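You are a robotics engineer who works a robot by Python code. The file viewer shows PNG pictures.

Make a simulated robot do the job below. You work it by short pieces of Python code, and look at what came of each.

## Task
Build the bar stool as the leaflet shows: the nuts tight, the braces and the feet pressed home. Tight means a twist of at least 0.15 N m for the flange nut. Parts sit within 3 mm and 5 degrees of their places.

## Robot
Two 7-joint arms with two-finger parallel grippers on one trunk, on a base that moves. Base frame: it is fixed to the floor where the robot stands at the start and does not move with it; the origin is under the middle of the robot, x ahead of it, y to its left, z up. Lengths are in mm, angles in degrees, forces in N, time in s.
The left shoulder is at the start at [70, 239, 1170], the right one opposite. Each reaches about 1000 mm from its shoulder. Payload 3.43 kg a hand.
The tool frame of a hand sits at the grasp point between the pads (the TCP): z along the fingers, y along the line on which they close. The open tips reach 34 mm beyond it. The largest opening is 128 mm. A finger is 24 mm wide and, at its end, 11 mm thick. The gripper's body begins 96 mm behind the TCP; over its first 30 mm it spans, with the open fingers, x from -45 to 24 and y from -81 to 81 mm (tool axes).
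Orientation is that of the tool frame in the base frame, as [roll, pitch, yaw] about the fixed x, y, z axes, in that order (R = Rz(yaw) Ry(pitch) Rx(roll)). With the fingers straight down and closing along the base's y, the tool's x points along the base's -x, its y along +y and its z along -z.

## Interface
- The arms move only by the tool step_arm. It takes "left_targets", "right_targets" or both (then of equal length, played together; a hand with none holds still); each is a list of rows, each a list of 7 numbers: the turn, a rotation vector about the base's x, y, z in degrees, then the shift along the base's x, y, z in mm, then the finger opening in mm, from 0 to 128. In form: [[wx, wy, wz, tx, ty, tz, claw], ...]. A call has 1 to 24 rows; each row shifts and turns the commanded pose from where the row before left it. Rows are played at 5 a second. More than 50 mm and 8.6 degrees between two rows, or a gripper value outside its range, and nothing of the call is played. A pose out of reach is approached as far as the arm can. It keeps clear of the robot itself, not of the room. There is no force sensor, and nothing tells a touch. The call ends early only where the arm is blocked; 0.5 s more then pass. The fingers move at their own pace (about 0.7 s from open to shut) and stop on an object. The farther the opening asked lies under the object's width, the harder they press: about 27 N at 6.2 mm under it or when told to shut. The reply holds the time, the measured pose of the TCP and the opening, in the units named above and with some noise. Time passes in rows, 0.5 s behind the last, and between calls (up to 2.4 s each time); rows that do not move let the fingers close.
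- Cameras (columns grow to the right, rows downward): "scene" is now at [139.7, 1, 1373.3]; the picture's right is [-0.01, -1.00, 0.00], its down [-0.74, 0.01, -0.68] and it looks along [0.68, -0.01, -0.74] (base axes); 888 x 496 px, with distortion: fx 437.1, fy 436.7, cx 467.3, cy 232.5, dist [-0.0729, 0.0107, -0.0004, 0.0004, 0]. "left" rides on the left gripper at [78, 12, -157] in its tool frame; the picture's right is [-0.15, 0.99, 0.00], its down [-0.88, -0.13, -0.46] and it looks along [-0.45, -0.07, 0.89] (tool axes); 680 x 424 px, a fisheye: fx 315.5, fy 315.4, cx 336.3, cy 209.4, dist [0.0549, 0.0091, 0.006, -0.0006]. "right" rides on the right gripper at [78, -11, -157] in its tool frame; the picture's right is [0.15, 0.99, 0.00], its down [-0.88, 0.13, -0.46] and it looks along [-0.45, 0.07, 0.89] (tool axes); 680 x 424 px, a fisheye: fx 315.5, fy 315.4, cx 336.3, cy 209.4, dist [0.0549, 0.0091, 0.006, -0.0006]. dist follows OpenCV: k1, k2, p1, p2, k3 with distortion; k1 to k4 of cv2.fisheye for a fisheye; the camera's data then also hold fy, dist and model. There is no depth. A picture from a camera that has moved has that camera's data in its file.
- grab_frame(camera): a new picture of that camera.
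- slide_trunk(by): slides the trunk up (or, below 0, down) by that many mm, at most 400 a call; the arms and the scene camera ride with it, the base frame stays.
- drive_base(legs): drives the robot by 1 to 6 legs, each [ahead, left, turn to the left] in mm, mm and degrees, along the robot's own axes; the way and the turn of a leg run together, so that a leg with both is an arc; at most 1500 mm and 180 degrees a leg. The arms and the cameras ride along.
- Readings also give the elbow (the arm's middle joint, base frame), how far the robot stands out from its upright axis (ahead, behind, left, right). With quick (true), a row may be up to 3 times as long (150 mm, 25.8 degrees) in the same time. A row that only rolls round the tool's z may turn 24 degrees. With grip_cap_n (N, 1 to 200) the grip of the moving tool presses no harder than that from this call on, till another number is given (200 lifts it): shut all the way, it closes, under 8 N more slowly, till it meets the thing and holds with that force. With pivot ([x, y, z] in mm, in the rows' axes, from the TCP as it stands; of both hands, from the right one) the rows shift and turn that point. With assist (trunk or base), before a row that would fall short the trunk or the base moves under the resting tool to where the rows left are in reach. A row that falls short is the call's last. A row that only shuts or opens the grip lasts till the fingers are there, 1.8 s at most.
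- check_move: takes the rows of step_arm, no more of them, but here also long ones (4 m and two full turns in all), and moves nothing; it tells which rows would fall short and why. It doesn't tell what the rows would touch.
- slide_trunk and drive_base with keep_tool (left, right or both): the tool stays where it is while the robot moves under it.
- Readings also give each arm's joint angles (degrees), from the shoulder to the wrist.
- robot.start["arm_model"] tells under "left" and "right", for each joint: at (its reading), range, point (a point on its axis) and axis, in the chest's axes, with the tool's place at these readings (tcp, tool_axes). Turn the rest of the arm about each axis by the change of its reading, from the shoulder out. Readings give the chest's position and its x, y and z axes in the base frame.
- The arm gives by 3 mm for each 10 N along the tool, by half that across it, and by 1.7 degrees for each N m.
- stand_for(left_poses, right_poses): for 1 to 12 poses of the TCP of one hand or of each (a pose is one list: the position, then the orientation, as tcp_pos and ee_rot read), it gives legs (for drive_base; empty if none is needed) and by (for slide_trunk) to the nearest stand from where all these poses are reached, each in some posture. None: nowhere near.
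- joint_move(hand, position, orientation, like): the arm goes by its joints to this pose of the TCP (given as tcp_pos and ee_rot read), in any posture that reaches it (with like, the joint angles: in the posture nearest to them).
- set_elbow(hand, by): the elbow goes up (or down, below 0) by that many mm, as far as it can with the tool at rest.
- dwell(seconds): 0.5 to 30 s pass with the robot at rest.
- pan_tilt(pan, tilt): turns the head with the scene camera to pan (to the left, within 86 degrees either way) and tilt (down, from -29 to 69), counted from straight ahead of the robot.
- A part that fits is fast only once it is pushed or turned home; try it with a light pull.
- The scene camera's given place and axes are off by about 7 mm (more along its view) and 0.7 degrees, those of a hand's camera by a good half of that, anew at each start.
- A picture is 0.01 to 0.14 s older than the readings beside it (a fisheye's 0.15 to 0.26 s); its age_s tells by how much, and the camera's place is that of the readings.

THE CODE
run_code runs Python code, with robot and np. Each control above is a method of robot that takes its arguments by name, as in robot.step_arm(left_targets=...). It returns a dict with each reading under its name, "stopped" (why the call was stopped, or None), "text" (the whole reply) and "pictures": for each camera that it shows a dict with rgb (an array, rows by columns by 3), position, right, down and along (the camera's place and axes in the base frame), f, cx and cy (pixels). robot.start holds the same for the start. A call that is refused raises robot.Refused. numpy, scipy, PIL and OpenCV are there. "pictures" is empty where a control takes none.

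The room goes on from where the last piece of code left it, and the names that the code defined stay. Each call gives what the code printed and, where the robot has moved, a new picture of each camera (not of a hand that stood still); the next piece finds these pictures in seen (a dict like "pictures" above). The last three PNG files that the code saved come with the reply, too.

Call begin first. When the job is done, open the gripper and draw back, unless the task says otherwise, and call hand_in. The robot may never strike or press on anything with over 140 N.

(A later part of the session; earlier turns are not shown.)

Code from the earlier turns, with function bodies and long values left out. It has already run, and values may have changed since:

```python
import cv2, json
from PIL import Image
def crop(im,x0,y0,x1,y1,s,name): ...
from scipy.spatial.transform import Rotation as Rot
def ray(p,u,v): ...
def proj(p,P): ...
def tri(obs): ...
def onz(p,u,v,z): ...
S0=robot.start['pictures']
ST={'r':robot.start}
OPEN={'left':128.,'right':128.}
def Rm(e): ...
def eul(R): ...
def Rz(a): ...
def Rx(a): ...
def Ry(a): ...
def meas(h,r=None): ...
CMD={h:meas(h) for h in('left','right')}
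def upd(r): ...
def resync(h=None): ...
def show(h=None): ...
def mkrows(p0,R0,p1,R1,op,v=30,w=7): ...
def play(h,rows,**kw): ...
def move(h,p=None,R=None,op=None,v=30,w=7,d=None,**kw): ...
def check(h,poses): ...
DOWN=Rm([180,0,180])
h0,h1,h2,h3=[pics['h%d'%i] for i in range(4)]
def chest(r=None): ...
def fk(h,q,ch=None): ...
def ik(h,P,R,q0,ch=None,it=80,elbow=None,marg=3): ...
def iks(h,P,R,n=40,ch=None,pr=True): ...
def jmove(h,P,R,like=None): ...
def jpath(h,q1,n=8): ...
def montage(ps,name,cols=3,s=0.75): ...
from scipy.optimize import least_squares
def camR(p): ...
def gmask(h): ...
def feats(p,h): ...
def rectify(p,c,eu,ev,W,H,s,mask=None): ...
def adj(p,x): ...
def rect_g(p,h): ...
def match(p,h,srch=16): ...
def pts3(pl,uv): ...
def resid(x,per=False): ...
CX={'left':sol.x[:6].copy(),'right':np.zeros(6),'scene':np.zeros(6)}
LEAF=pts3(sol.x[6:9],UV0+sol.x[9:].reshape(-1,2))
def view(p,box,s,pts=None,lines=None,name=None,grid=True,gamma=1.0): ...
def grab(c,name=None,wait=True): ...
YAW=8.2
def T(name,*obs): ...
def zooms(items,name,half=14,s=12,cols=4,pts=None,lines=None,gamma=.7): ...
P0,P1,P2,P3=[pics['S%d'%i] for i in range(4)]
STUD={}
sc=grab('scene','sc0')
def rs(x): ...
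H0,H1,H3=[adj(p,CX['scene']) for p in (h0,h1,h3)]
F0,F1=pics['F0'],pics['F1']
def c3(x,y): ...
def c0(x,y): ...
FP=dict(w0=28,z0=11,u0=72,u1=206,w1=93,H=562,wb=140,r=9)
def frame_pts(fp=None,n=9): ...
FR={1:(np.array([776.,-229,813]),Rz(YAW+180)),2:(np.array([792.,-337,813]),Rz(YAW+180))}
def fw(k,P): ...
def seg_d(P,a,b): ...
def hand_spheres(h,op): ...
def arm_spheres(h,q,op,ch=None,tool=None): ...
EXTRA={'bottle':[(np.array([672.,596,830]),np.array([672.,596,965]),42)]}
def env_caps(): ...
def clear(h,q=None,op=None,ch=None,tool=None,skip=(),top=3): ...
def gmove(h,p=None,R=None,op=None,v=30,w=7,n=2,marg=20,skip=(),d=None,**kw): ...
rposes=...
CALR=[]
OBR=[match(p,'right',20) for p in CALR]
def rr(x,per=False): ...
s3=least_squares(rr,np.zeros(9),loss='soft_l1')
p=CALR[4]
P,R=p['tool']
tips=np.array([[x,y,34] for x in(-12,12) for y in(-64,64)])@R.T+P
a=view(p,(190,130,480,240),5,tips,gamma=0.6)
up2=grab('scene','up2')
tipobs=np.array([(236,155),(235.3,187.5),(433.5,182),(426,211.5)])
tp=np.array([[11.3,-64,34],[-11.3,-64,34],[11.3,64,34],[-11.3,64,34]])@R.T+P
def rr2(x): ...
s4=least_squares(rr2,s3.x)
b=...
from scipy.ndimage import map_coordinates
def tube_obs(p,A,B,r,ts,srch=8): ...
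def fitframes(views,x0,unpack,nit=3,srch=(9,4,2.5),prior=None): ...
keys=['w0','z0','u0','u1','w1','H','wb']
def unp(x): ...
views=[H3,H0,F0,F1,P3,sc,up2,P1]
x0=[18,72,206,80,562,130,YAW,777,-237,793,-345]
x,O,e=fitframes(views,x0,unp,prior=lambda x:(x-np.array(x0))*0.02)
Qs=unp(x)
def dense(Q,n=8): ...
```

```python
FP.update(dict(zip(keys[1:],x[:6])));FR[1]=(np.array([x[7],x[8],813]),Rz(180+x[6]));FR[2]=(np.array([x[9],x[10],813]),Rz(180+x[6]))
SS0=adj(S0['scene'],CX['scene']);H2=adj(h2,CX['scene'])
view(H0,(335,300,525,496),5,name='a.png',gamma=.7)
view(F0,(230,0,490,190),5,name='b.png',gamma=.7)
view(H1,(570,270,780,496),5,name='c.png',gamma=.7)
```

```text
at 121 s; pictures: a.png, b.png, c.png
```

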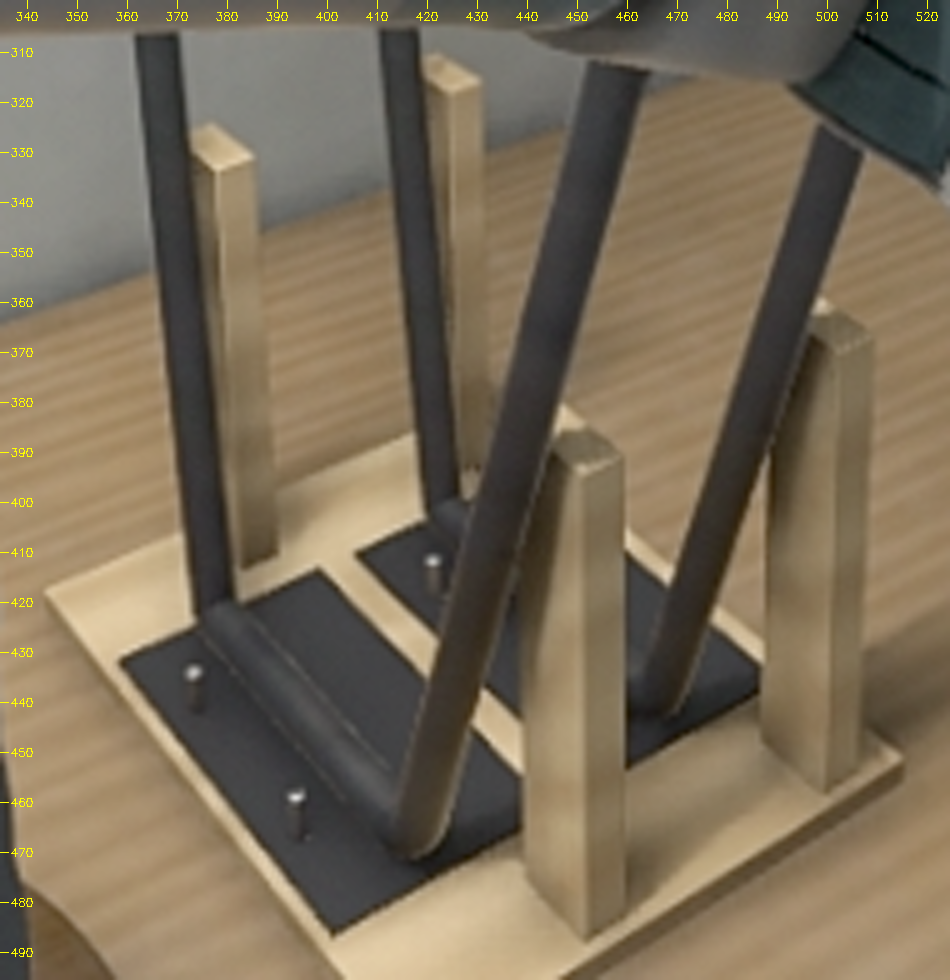

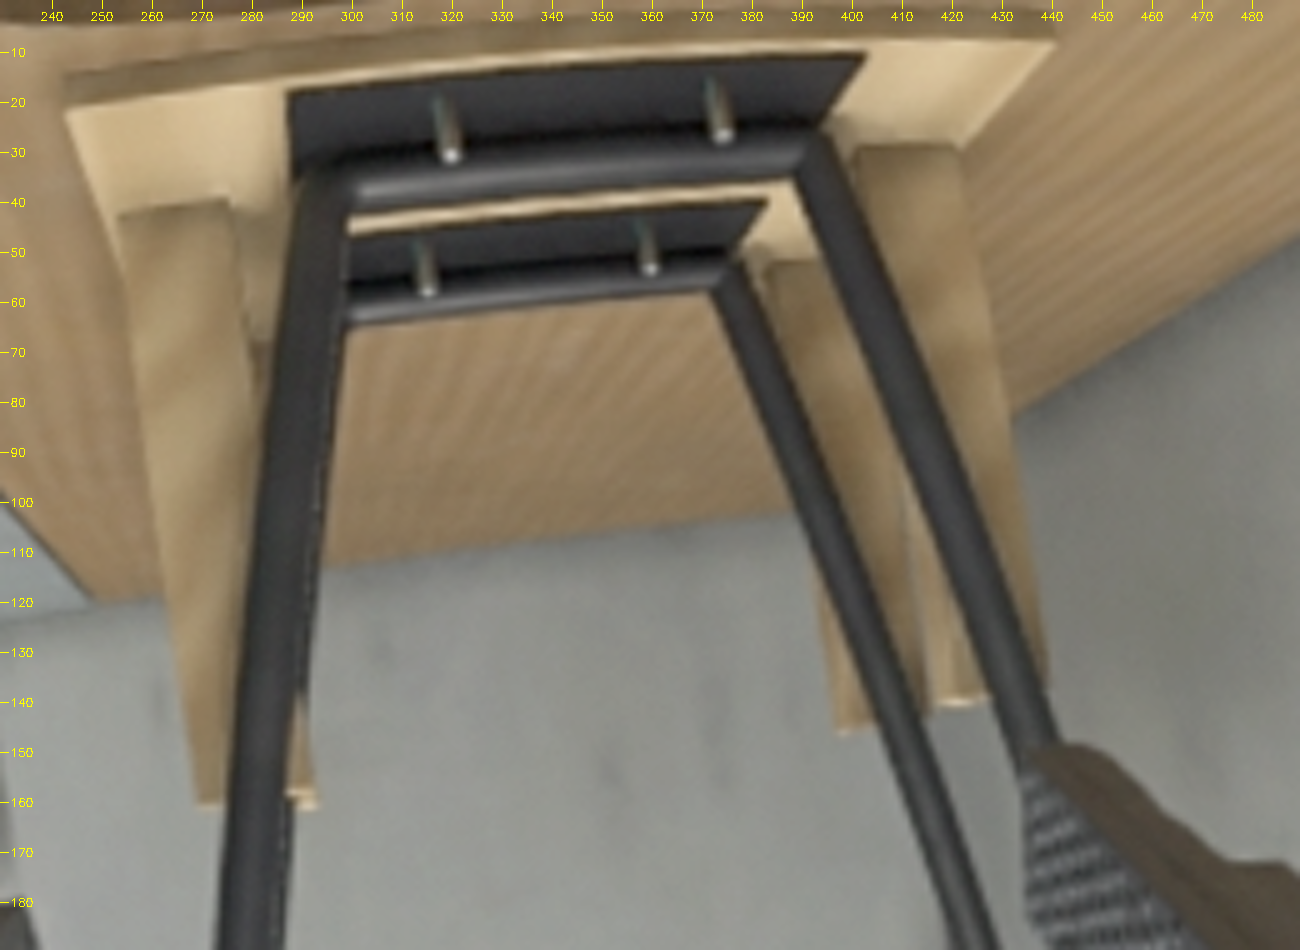

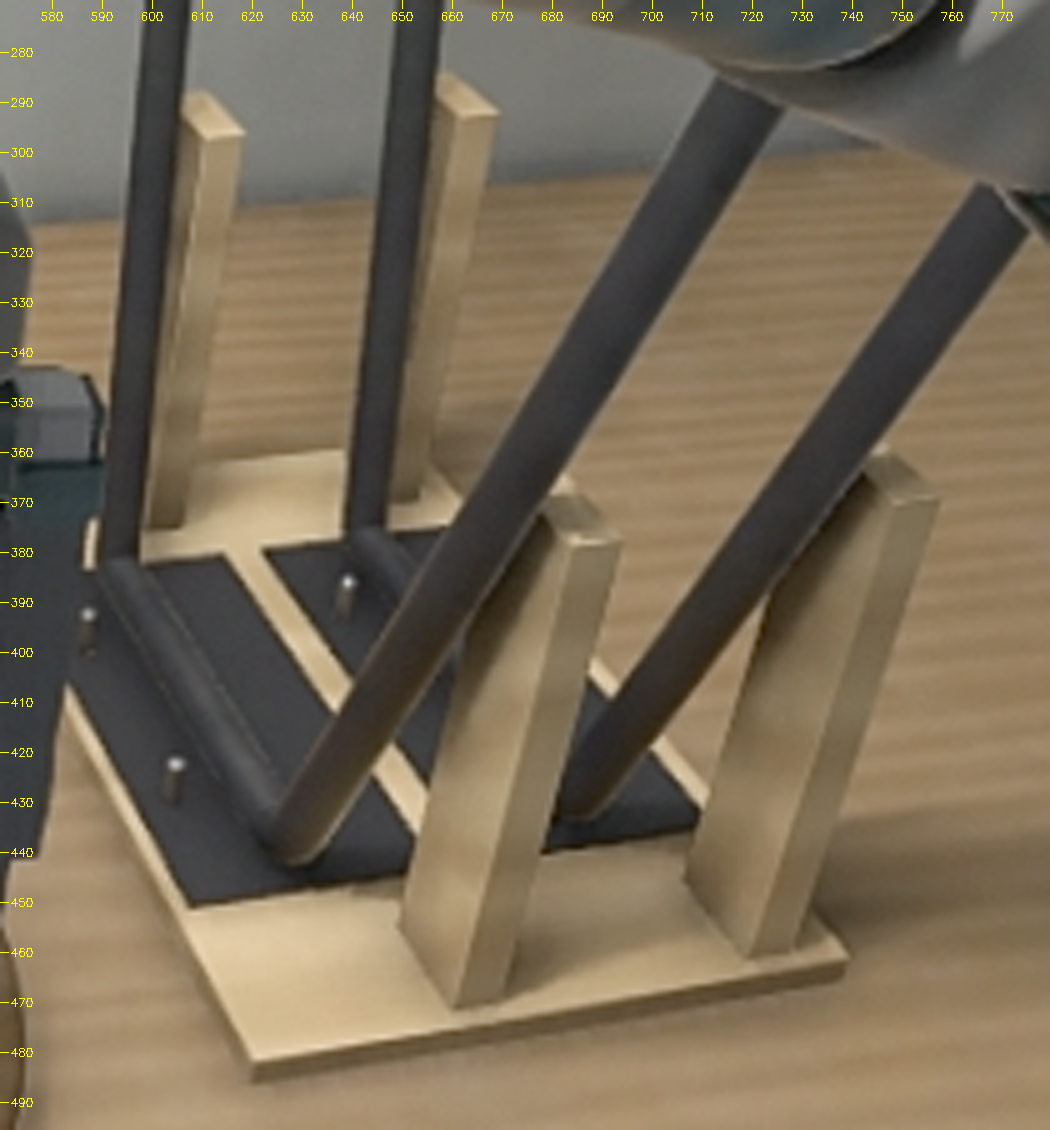

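```python
def TL(name,*obs):
    X,e=tri(obs);o,R=FR[1];print(name,X.round(1),'local',((X-o)@R).round(1),e);return X
TL('pinN',(H0,393.7,459),(H1,604.8,422.4),(F0,319.8,30.7),(P1,53.7,195.3),(P3,307,178.3))
TL('pinF',(H0,373.3,434.3),(H1,587.2,392.4),(F0,374.3,26.5),(P1,87.3,259.3),(P3,366,179.7))
TL('pin2F',(H0,421.2,412),(H1,639.3,386.2),(F0,359.7,53.3),(P3,345.3,212))
TL('plateNi',(H0,401,487),(H1,607.5,451),(F0,286.8,17.7),(P3,272.7,159))
TL('plateFi',(H0,358.3,432),(F0,403,10),(P3,397,163.5))
TL('plateFo',(H0,398.6,413),(H1,614.5,380),(P3,374.5,194))
TL('rackNi',(H1,620,481.7),(F0,242.5,21.7),(P3,224,155))
TL('rackFi',(H0,343.5,418),(F0,440.7,7.7))
TL('postN1 base outer-inner',(H0,452,487.7),(H1,660.5,471),(F0,253,42.5))
TL('postN1 base inner',(H0,439,476),(H1,649,455),(F0,275,39))
TL('postF1 base inner',(H0,383,413.5),(F0,400,28.5))
TL('postN1 top',(H0,450.5,394.5),(H1,683.3,379),(F0,268.7,160.5))
def chest_at(dx=0,dy=0,z=1455,yaw=0): return np.array([5.+dx,1.5+dy,z]),Rz(yaw)
G1=fw(1,[0,FP['wb'],FP['H']]);G2=fw(2,[0,FP['wb'],FP['H']]);print(G1,G2)
```

```text
pinN [ 740.2 -248.8  833.2] local [40.6 -0.1 20.2] [[0.0, -0.1], [-0.3, -0.5], [0.3, -0.9], [-1.1, 0.8], [-1.2, -0.6]]
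pinF [ 818.6 -237.2  833. ] local [-38.7   0.2  20. ] [[-0.2, -0.0], [-0.1, -0.4], [0.4, -0.6], [-1.2, 0.7], [-0.9, -0.7]]
pin2F [ 834.6 -346.1  832.9] local [-38.2 110.3  19.9] [[0.1, -0.4], [-0.3, -0.5], [0.2, -0.4], [-1.0, -0.3]]
plateNi [ 695.1 -243.5  813.3] local [ 84.4 -12.1   0.3] [[0.1, -0.7], [-0.1, -0.7], [0.1, -0.8], [-1.4, -0.5]]
plateFi [ 860.9 -219.3  813.9] local [-83.2 -11.1   0.9] [[-0.1, -0.0], [0.6, -0.1], [-0.8, 0.2]]
plateFo [ 875.8 -311.8  813.9] local [-84.1  82.6   0.9] [[0.1, 0.1], [-0.0, -0.1], [-0.0, 0.0]]
rackNi [ 635.2 -246.9  812.3] local [144.1 -17.6  -0.7] [[0.3, -1.2], [0.3, -0.9], [-1.4, -0.2]]
rackFi [ 917.3 -205.1  812.8] local [-141.   -16.8   -0.2] [[0.0, 0.2], [0.2, 0.2]]
postN1 base outer-inner [ 649.7 -318.2  813.9] local [140.4  55.    0.9] [[0.1, -0.3], [-0.1, -0.1], [-0.3, -0.2]]
postN1 base inner [ 683.3 -311.   814. ] local [106.1  53.    1. ] [[0.4, -0.4], [-0.5, -0.6], [-0.6, -0.5]]
postF1 base inner [ 886.4 -281.3  815.6] local [-99.1  53.9   2.6] [[0.2, 0.6], [0.5, 0.6]]
postN1 top [ 649.4 -316.7 1003.5] local [140.5  53.5 190.5] [[-0.0, 0.3], [0.1, -0.6], [-0.2, -0.2]]
[ 799.36157071 -368.58139776 1376.03024196] [ 813.93278494 -476.93977773 1376.03024196]
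at 121 s; pictures: none, as the robot has not moved
```

```python
o,R=FR[1]
EXTRA['posts']=[(fw(k,[s*u,62,0]),fw(k,[s*u,62,182]),11) for k in(1,2) for s in(-1,1) for u in(112,131)]
SC=np.mean(list(STUD.values()),0);SY=8.3
def seatp(u,w,z=0): return np.array([SC[0],SC[1],830.3])+Rz(SY)@np.array([u,w,z],float)
GL=seatp(0,77.7+127,565);GR=seatp(0,-77.7-127,565);print(GL,GR)
for dx in(150,):
  ch=chest_at(dx)
  for nm,P,R in[('G1 cam far',G1,Rz(188.6)@DOWN),('G1 cam near',G1,Rz(8.6)@DOWN),('G1 up',G1+[-15,90,90],Rz(188.6)@DOWN),('GL',GL+[0,-100,40],Rz(8.3)@DOWN),('G2up',G2+[0,0,210],Rz(8.6)@DOWN),('GR',GR+[0,0,40],Rz(8.3)@DOWN)]:
    print(nm)
    res=[]
    for j1 in(100,120,140):
        q,e=ik('right',P,R,[j1,25,-100,80,-80,95,-70 if R[0,0]<0 else 100],ch);print('  ',q.round(),round(e,3),fk('right',q,ch)[2][3].round(),clear('right',q,60,ch,skip=('finger',),top=1))
```

```text
[ 636.13188928  222.29328296 1395.3       ] [ 695.23131797 -182.81857508 1395.3       ]
G1 cam far
   [107.  49. -94.  85. -79. 101.  28.] 0.0 [ 515. -540. 1545.] [(82, ('body', 'frame1'))]
   [110.  48. -99.  85. -77.  98.  27.] 0.0 [ 512. -539. 1559.] [(82, ('body', 'frame1'))]
   [ 114.   48. -104.   85.  -75.   95.   27.] 0.0 [ 509. -537. 1572.] [(82, ('body', 'frame1'))]
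G1 cam near
   [ 107.   49.  -93.   85.  -80.  101. -152.] 0.0 [ 516. -540. 1543.] [(82, ('body', 'frame1'))]
   [ 110.   48.  -98.   85.  -77.   98. -152.] 0.0 [ 512. -539. 1557.] [(82, ('body', 'frame1'))]
   [ 113.   48. -103.   85.  -75.   96. -153.] 0.0 [ 509. -537. 1571.] [(82, ('body', 'frame1'))]
G1 up
   [113.  40. -89.  84. -73. 107.  38.] 0.0 [ 543. -489. 1594.] [(150, None)]
   [116.  40. -95.  84. -71. 104.  37.] 0.0 [ 536. -488. 1608.] [(150, None)]
   [ 119.   39. -100.   84.  -69.  102.   36.] 0.0 [ 530. -487. 1623.] [(150, None)]
GL
   [111.   0. -82.  90. -69.  98. -96.] 0.0 [ 619. -211. 1614.] [(150, None)]
   [115.   1. -87.  90. -65.  94. -98.] 0.0 [ 609. -213. 1637.] [(150, None)]
   [ 118.    1.  -91.   90.  -62.   90. -100.] 0.0 [ 599. -214. 1658.] [(150, None)]
G2up
   [ 128.   43. -103.   58.  -76.  112. -169.] 0.153 [ 488. -510. 1656.] [(150, None)]
   [ 128.   43. -103.   58.  -76.  112. -169.] 0.153 [ 488. -510. 1656.] [(150, None)]
   [ 128.   43. -103.   58.  -76.  112. -169.] 0.153 [ 488. -510. 1656.] [(150, None)]
GR
   [ 112.   38.  -87.  105.  -69.  102. -119.] 0.0 [ 552. -478. 1591.] [(149, ('upper', 'frame2'))]
   [ 115.   38.  -92.  105.  -67.   99. -120.] 0.0 [ 544. -479. 1608.] [(150, None)]
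   [ 119.   38.  -97.  105.  -65.   95. -122.] 0.0 [ 536. -477. 1626.] [(150, None)]
at 121 s; pictures: none, as the robot has not moved
```

```python
r=gmove('right',[520,120,1330],Rz(10)@Ry(-10)@DOWN,n=3,marg=35);print(clear('right'))
r=r and gmove('right',[520,-20,1480],Rz(-30)@DOWN,n=3,marg=35);show('right');print(clear('right'))
r=r and gmove('right',[520,-100,1490],Rz(-171.4)@DOWN,n=4,marg=35);show('right');print(clear('right'))
```

```text
[(137, ('elbow', 'frame1')), (137, ('upper', 'frame1'))]
right [522.0, -16.2, 1482.1] [180.0, -0.5, 150.2] op 128.0 J [117.5, 17.9, -85.0, 95.5, -62.0, 99.9, -68.9] elb [437.8, -341.4, 1646.1]
t 128.5 chest [5.1, 2.4, 1449.6] base [4.1, 0.9, -0.0] stopped None
[(150, None)]
right [520.0, -98.3, 1490.2] [-179.9, -0.2, 8.7] op 128.0 J [137.7, 25.4, -112.2, 100.8, -48.5, 84.7, 56.1] elb [345.9, -394.5, 1735.0]
t 135.8 chest [4.6, 2.1, 1448.4] base [4.1, 0.9, -0.0] stopped None
[(150, None)]
at 136 s; pictures: scene, right
```

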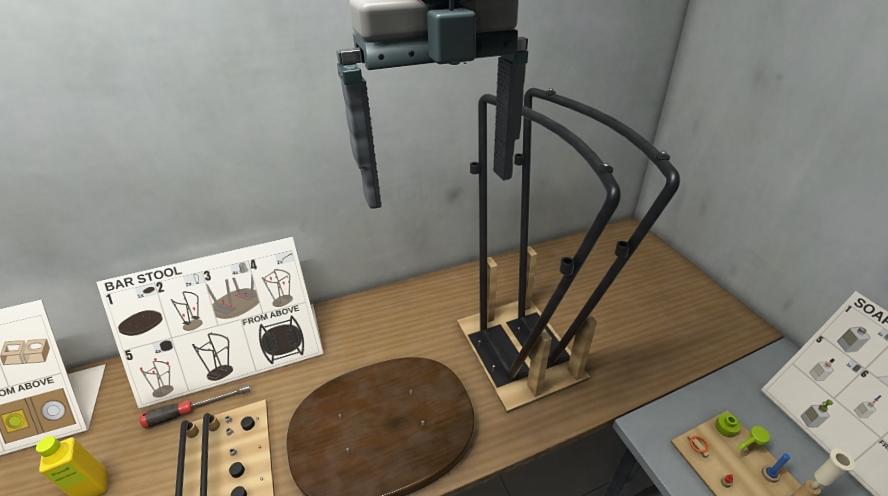

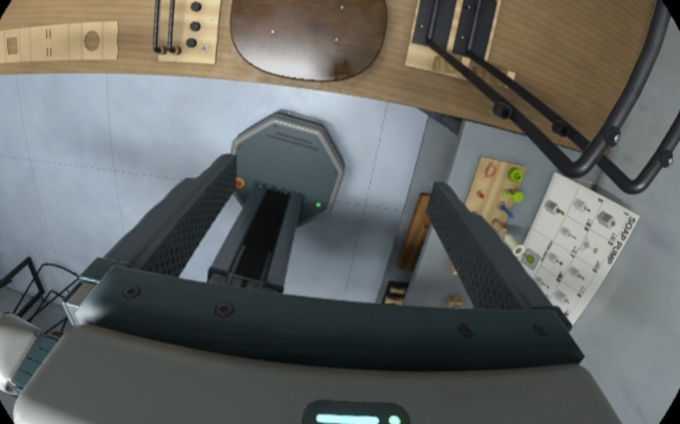

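```python
up3=grab('scene','up3')
r=upd(robot.drive_base(legs=[[150,0,0]]));show();resync()
upd(robot.pan_tilt(pan=-20,tilt=48))
p=grab('scene','b0')
view(p,(0,0,888,496),1.8,pts=np.array(list(STUD.values())),lines=[dense(fw(1,frame_pts())),(dense(fw(2,frame_pts())),1)],name='a.png',grid=False)
print(clear('right'),clear('left'))
```

```text
left [633.3, 502.0, 1328.3] [-180.0, 9.6, -171.7] op 128.0 J [102.0, 82.2, -83.9, 117.5, 93.0, -98.0, 43.4] elb [307.9, 663.2, 1470.9]
right [675.5, -95.7, 1490.6] [180.0, -0.1, 8.9] op 128.0 J [137.7, 25.3, -112.3, 100.7, -48.5, 84.8, 56.1] elb [503.0, -394.1, 1734.2]
t 138.4 chest [159.6, 2.2, 1447.6] base [149.7, -1.0, 0.3] stopped None
[(150, None)] [(150, None)]
at 140 s; pictures: scene, right, left, a.png
```

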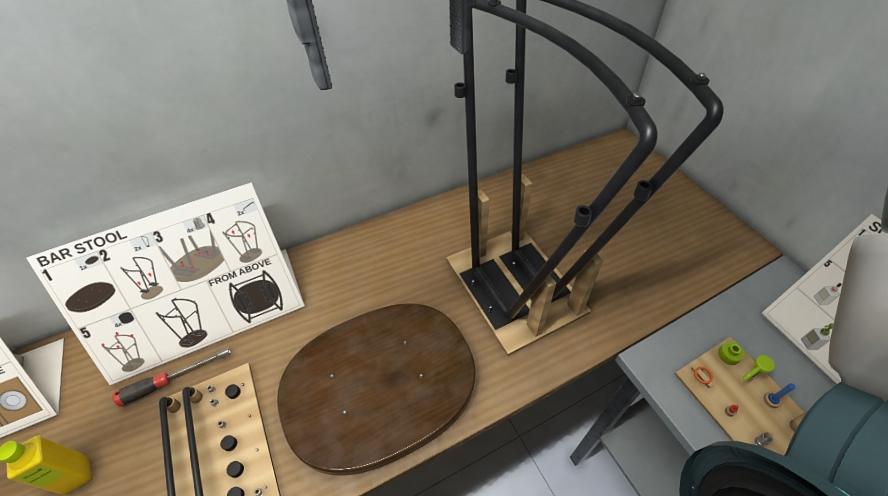

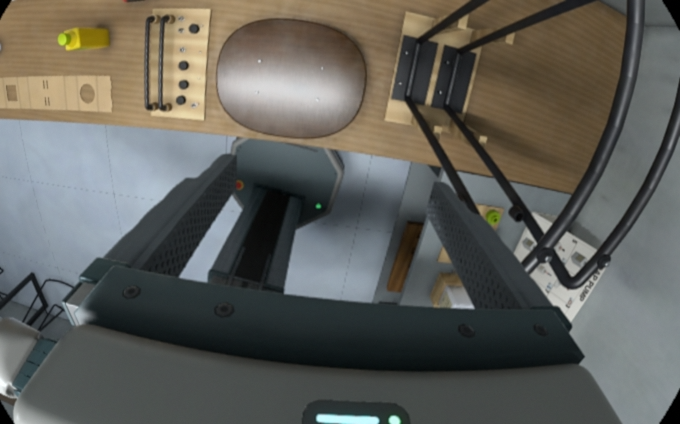

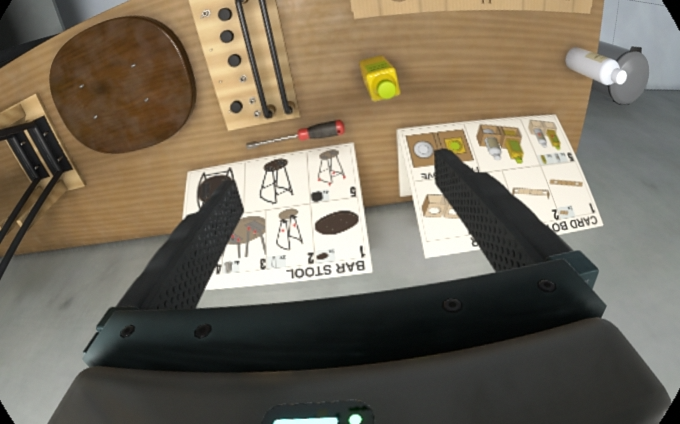

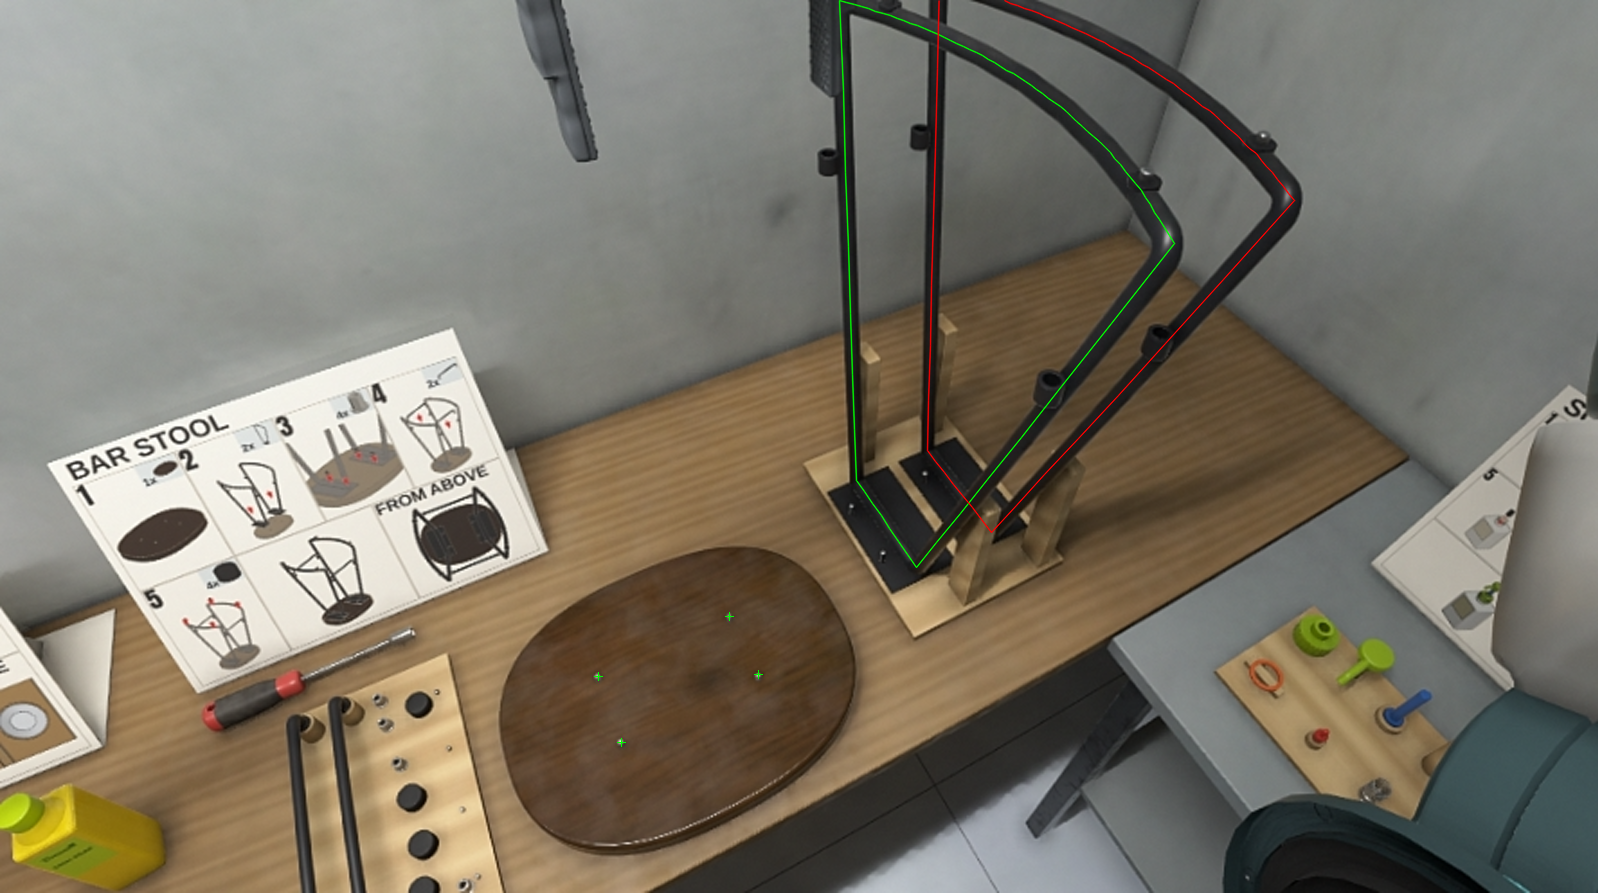

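```python
RG=Rz(188.6)@DOWN
r=gmove('right',G1+[0,0,100],RG,op=60,n=4,marg=30);show('right');print(clear('right'))
p=grab('right','g1a')
view(p,(0,0,680,424),2.2,lines=[dense(fw(1,frame_pts())),(dense(fw(2,frame_pts())),1)],name='a.png',grid=False)
```

```text
right [796.6, -369.0, 1478.5] [-179.9, 0.1, 8.5] op 60.2 J [130.7, 42.5, -118.4, 77.0, -62.1, 97.6, 20.6] elb [488.9, -506.4, 1655.4]
t 144.1 chest [156.0, 1.6, 1449.1] base [149.5, -1.0, 0.3] stopped None
[(67, ('finger', 'frame1')), (87, ('finger', 'frame2'))]
at 145 s; pictures: scene, right, a.png
```

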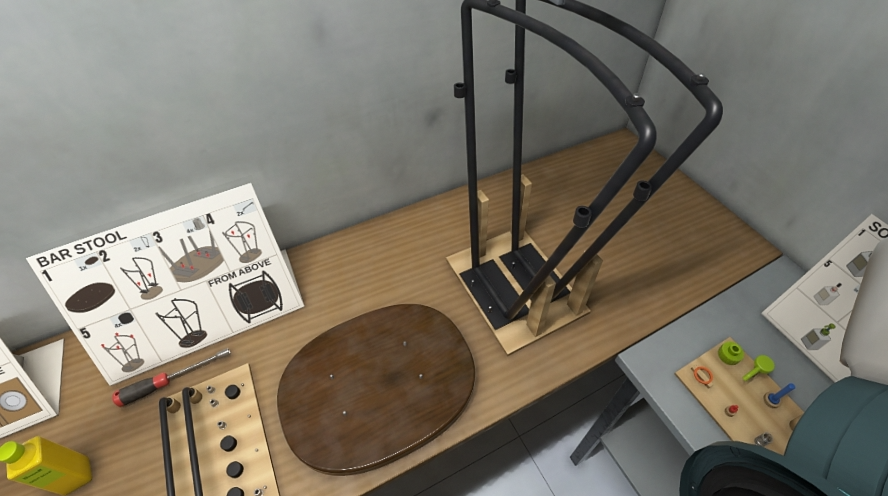

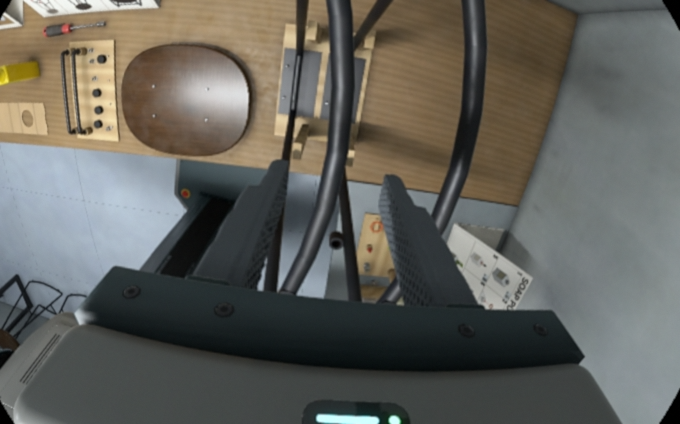

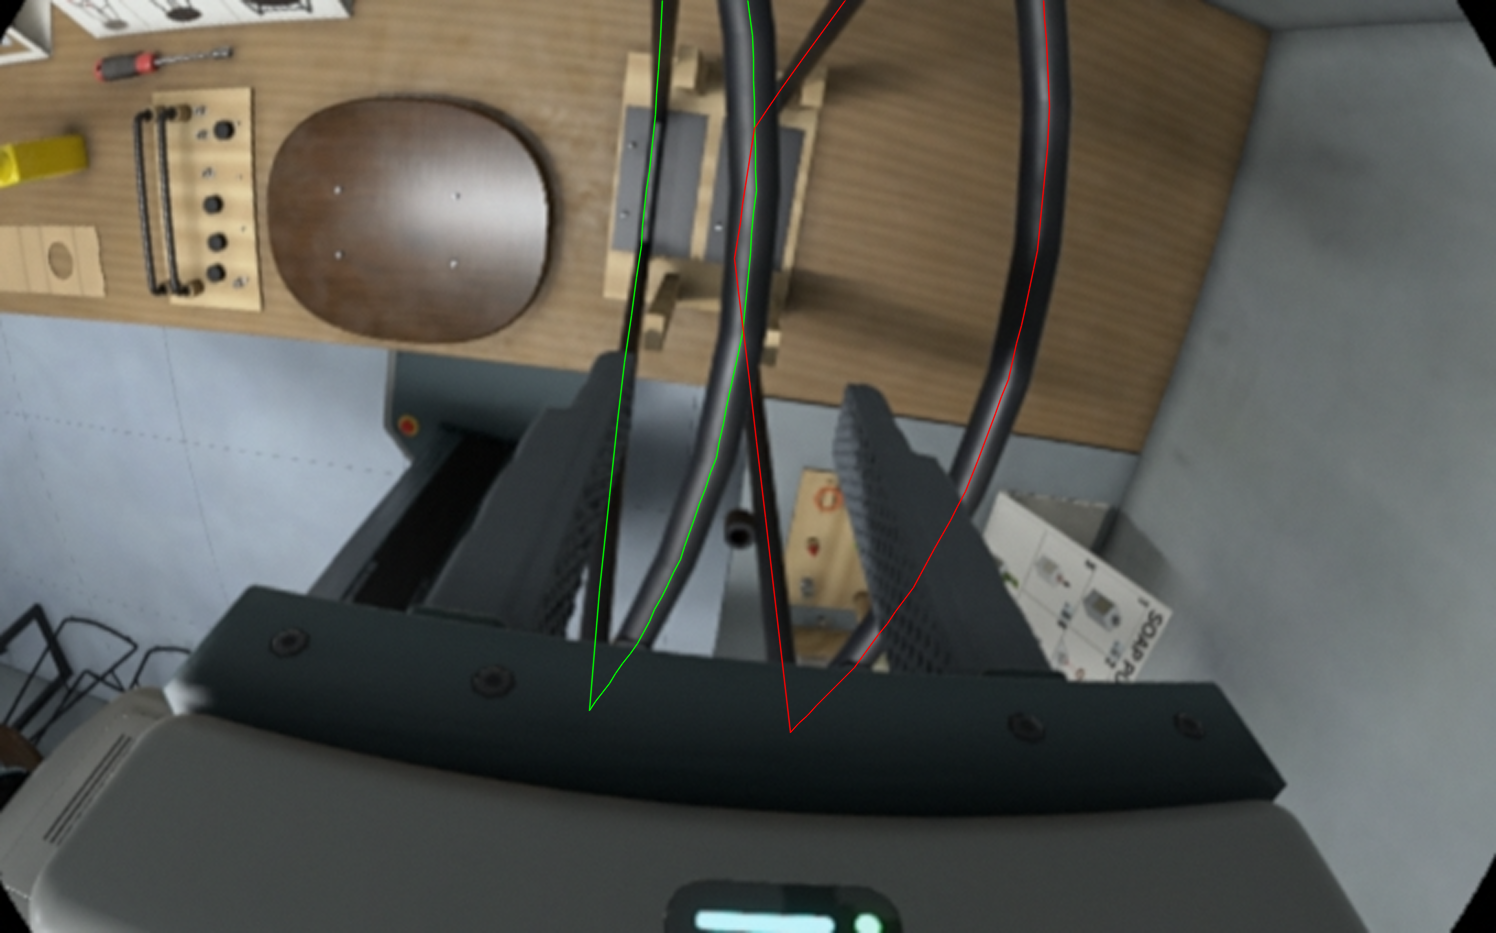

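```python
def fine(h,P,R=None,tol=0.5,atol=0.25,n=4,v=15,w=5,op=None,g=0.9,axes=(1,1,1)):
    """move by the difference between the goal and the reading, and repeat"""
    P=np.array(P,float);r=None
    if R is None: R=meas(h)[1]
    for i in range(n):
        p,Rr=meas(h);e=(P-p)*np.array(axes);er=Rot.from_matrix(R@Rr.T).as_rotvec()
        if np.abs(e).max()<tol and np.degrees(np.linalg.norm(er))<atol and (op is None or op==OPEN[h]): break
        k=1 if i==0 else g
        r=move(h,CMD[h][0]+e*k,Rot.from_rotvec(er*k).as_matrix()@CMD[h][1],op=op,v=v,w=w)
        if r['stopped']: break
    p,Rr=meas(h)
    return np.round(p-P,1),np.round(np.degrees(Rot.from_matrix(Rr@R.T).as_rotvec()),2)
Gt=G1+[0,1.5,-6]
print(fine('right',Gt+[0,0,50],RG));print(fine('right',Gt,RG,op=36))
upd(robot.pan_tilt(pan=-22,tilt=38))
p=grab('right','g1b');s=grab('scene','g1s')
view(p,(200,60,480,320),4,lines=[dense(fw(1,frame_pts()))],pts=[p['tool'][0],G1],name='a.png',gamma=.7)
show('right');print(CMD['right'][0])
```

```text
(array([-0.2, -0.6, -0.2]), array([-0.2 , -0.03,  0.1 ]))
(array([ 0.2, -0.5,  0.3]), array([ 0. ,  0. , -0.1]))
right [799.6, -367.5, 1370.1] [-180.0, 0.0, 8.5] op 36.2 J [125.0, 45.8, -122.2, 86.0, -66.2, 86.2, 24.3] elb [495.0, -524.6, 1616.2]
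t 153.8 chest [156.4, 0.8, 1447.5] base [149.5, -1.0, 0.3] stopped None
[ 802.22719396 -365.21374118 1370.39403244]
at 154 s; pictures: scene, right, a.png
```

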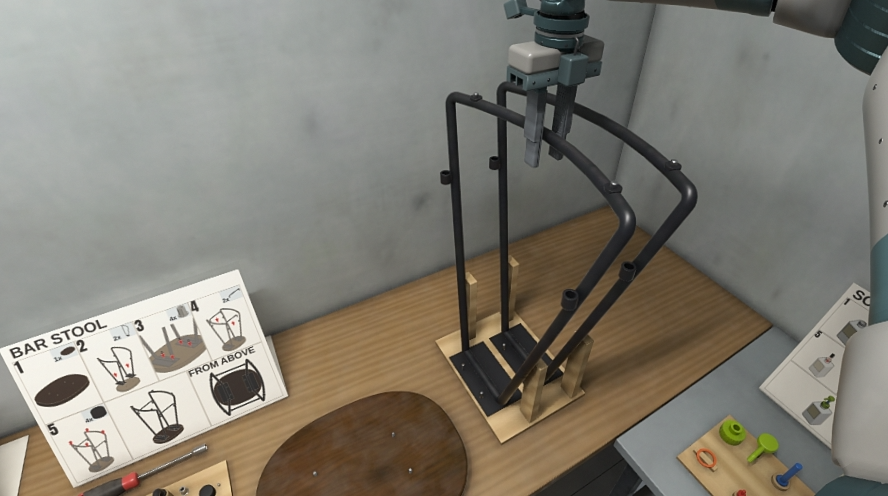

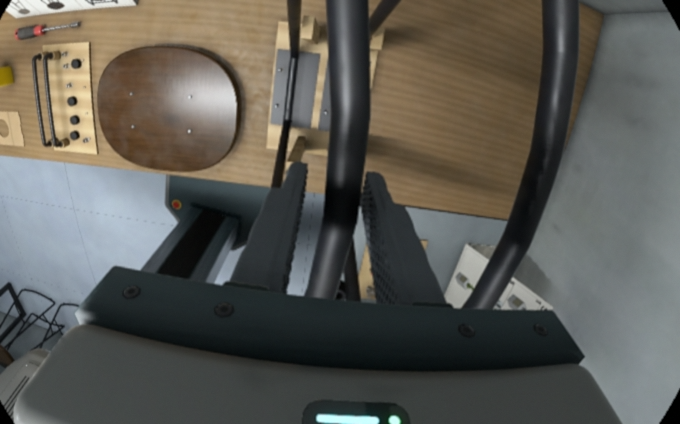

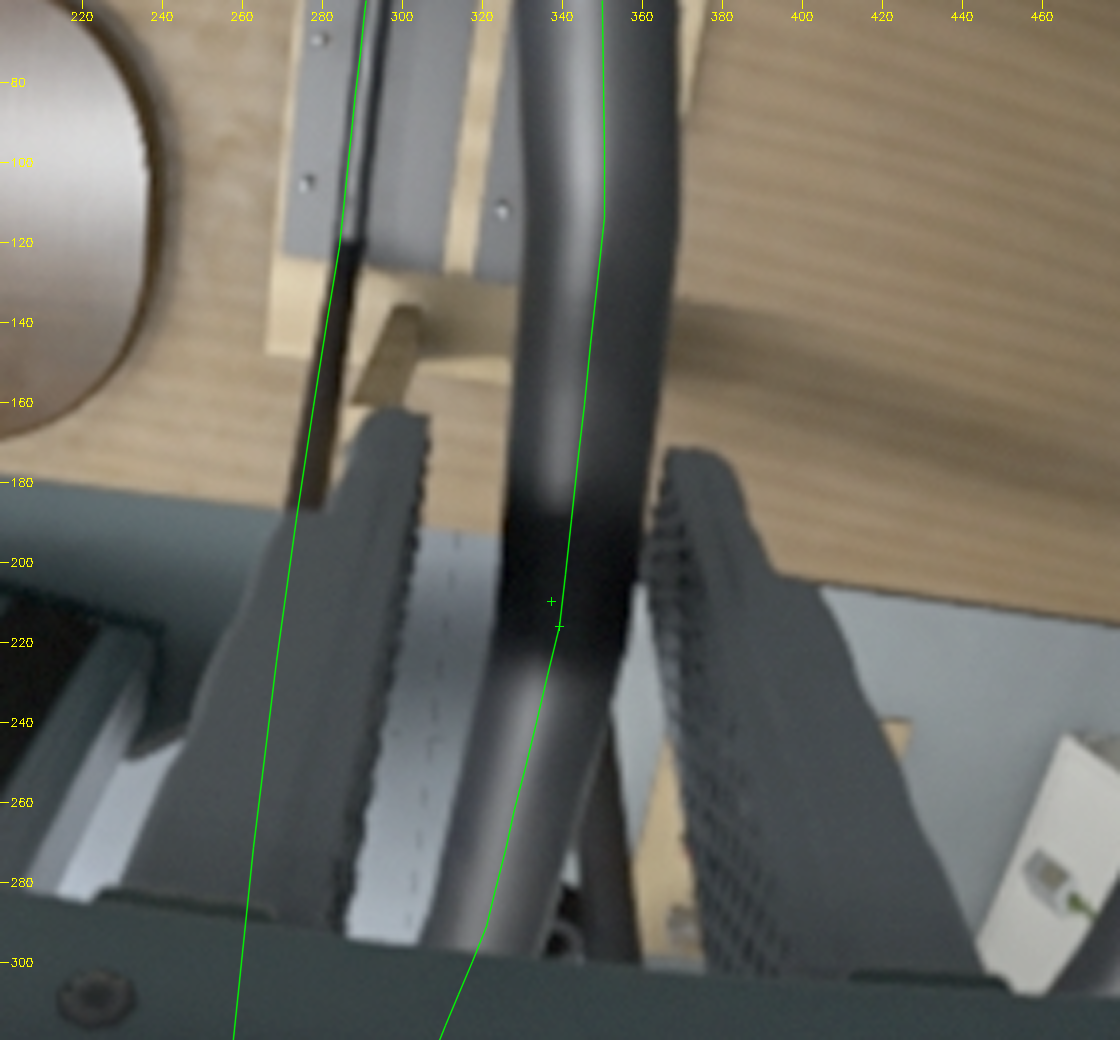

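```python
def fitpose(views,pose,nit=3,srch=(8,4,2.5),anchor=None,wa=0.3):
    o0,R0=pose;g=np.array([0,FP['wb'],FP['H']]);G=R0@g+o0;Q=frame_pts()
    def ps(x):
        R=Rot.from_rotvec(np.radians(x[:3])).as_matrix()@R0;return G+x[3:]-R@g,R
    def pr(x): return np.r_[x[:3]*0.05,x[3:]*0.02 if anchor is None else (G+x[3:]-anchor)*wa]
    x,O,e=fitframes(views,np.zeros(6),lambda x:[fw(ps(x),Q)],nit,srch,pr)
    o,R=ps(x);print('origin',o.round(1),'rpy',eul(R).round(2),'grasp',(R@g+o).round(1));return o,R
fine('right',G1+[0,0.3,-6],RG)
r=move('right',op=0,grip_cap_n=200);r=move('right',op=0);show('right')
r=move('right',d=[0,0,10],v=4);show('right');print(CMD['right'][0])
p=grab('right');s=grab('scene')
pose=fitpose([s,p],(FR[1][0]+[0,0,6],FR[1][1]))
view(s,(420,270,610,450),6,name='a.png',gamma=.6,lines=[dense(fw(pose,frame_pts()))])
```

```text
right [799.4, -369.4, 1369.6] [-179.9, 0.3, 8.5] op 19.2 J [124.7, 45.7, -122.1, 85.5, -66.0, 86.7, 23.9] elb [493.8, -526.0, 1613.0]
t 157.2 chest [156.4, -0.0, 1448.5] base [149.5, -1.0, 0.3] stopped None
right [799.0, -369.5, 1374.2] [-179.8, 0.4, 8.4] op 19.2 J [125.2, 45.8, -121.9, 85.6, -65.7, 87.3, 24.1] elb [491.2, -527.9, 1617.7]
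t 158.4 chest [157.4, 0.2, 1448.5] base [149.5, -0.9, 0.3] stopped None
[ 801.97500559 -367.02491288 1379.68592769]
n 67 med 0.29 r 8.47
origin [ 783.3 -246.8  816.4] rpy [   0.65    0.43 -171.22] grasp [ 797.6 -366.9 1380.8]
at 159 s; pictures: scene, right, a.png
```

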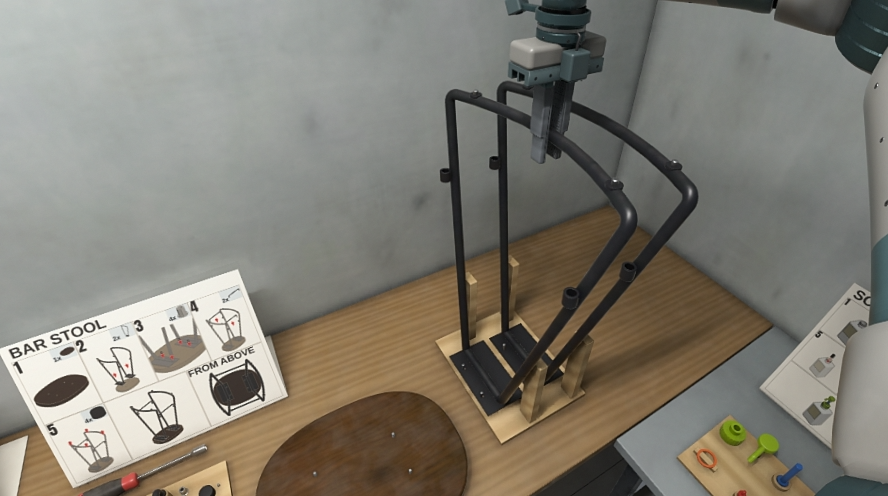

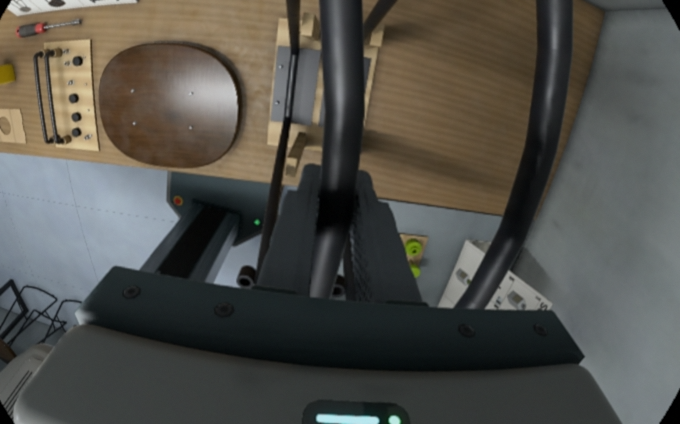

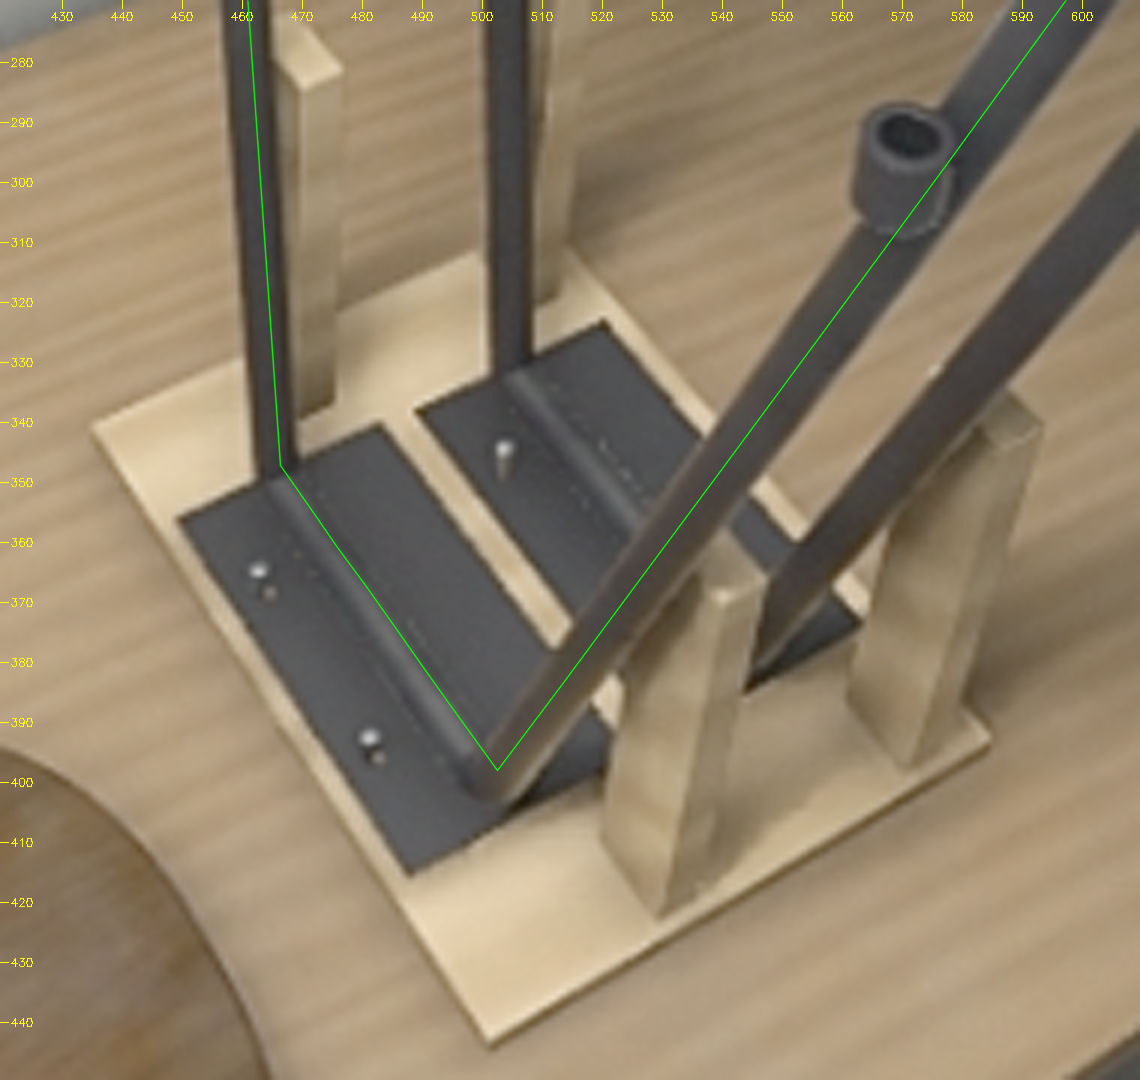

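```python
def status(pose,name='a.png',box=(400,250,620,460),s=5):
    p=grab('right');sc=grab('scene');P,R=meas('right')
    pose=fitpose([sc,p],pose,anchor=P+R@np.array([0,0,-6.]),wa=0.1)
    Rr=Rz(-eul(pose[1])[2]);print('in hand',((fw(pose,[0,FP['wb'],FP['H']])-P)@R).round(1))
    view(sc,box,s,name=name,gamma=.6,lines=[dense(fw(pose,frame_pts()))]);return pose
r=move('right',d=[0,0,24],v=4);show('right');print(CMD['right'][0])
pose=status((pose[0]+[0,0,24],pose[1]))
inw=Rz(8.6)@np.array([0,1.,0])
r=move('right',d=inw*20,v=4);show('right')
pose=status((pose[0]+inw*10,pose[1]),'b.png')
```

```text
right [800.2, -368.3, 1402.5] [-179.8, 0.5, 8.4] op 19.2 J [126.7, 44.9, -120.8, 83.4, -64.7, 90.2, 23.3] elb [490.3, -521.4, 1625.9]
t 161.1 chest [157.6, 0.4, 1448.6] base [149.5, -1.0, 0.3] stopped None
[ 801.97500559 -367.02491288 1403.68592769]
n 67 med 0.23 r 8.44
origin [ 784.3 -253.1  843.1] rpy [   1.36    0.38 -171.26] grasp [ 797.9 -366.2 1409. ]
in hand [-1.1 -2.8 -6. ]
right [797.1, -347.6, 1404.1] [180.0, 0.4, 8.4] op 19.3 J [126.7, 43.8, -120.1, 85.1, -64.3, 89.7, 26.0] elb [498.0, -513.3, 1633.4]
t 164.1 chest [157.7, 0.3, 1448.6] base [149.5, -1.0, 0.3] stopped None
n 64 med 0.24 r 8.75
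origin [ 784.  -261.1  837.8] rpy [ 4.2800e+00  1.7000e-01 -1.7123e+02] grasp [ 795.3 -345.2 1408.7]
in hand [-1.5 -2.7 -4.6]
at 165 s; pictures: scene, right, a.png, b.png
```

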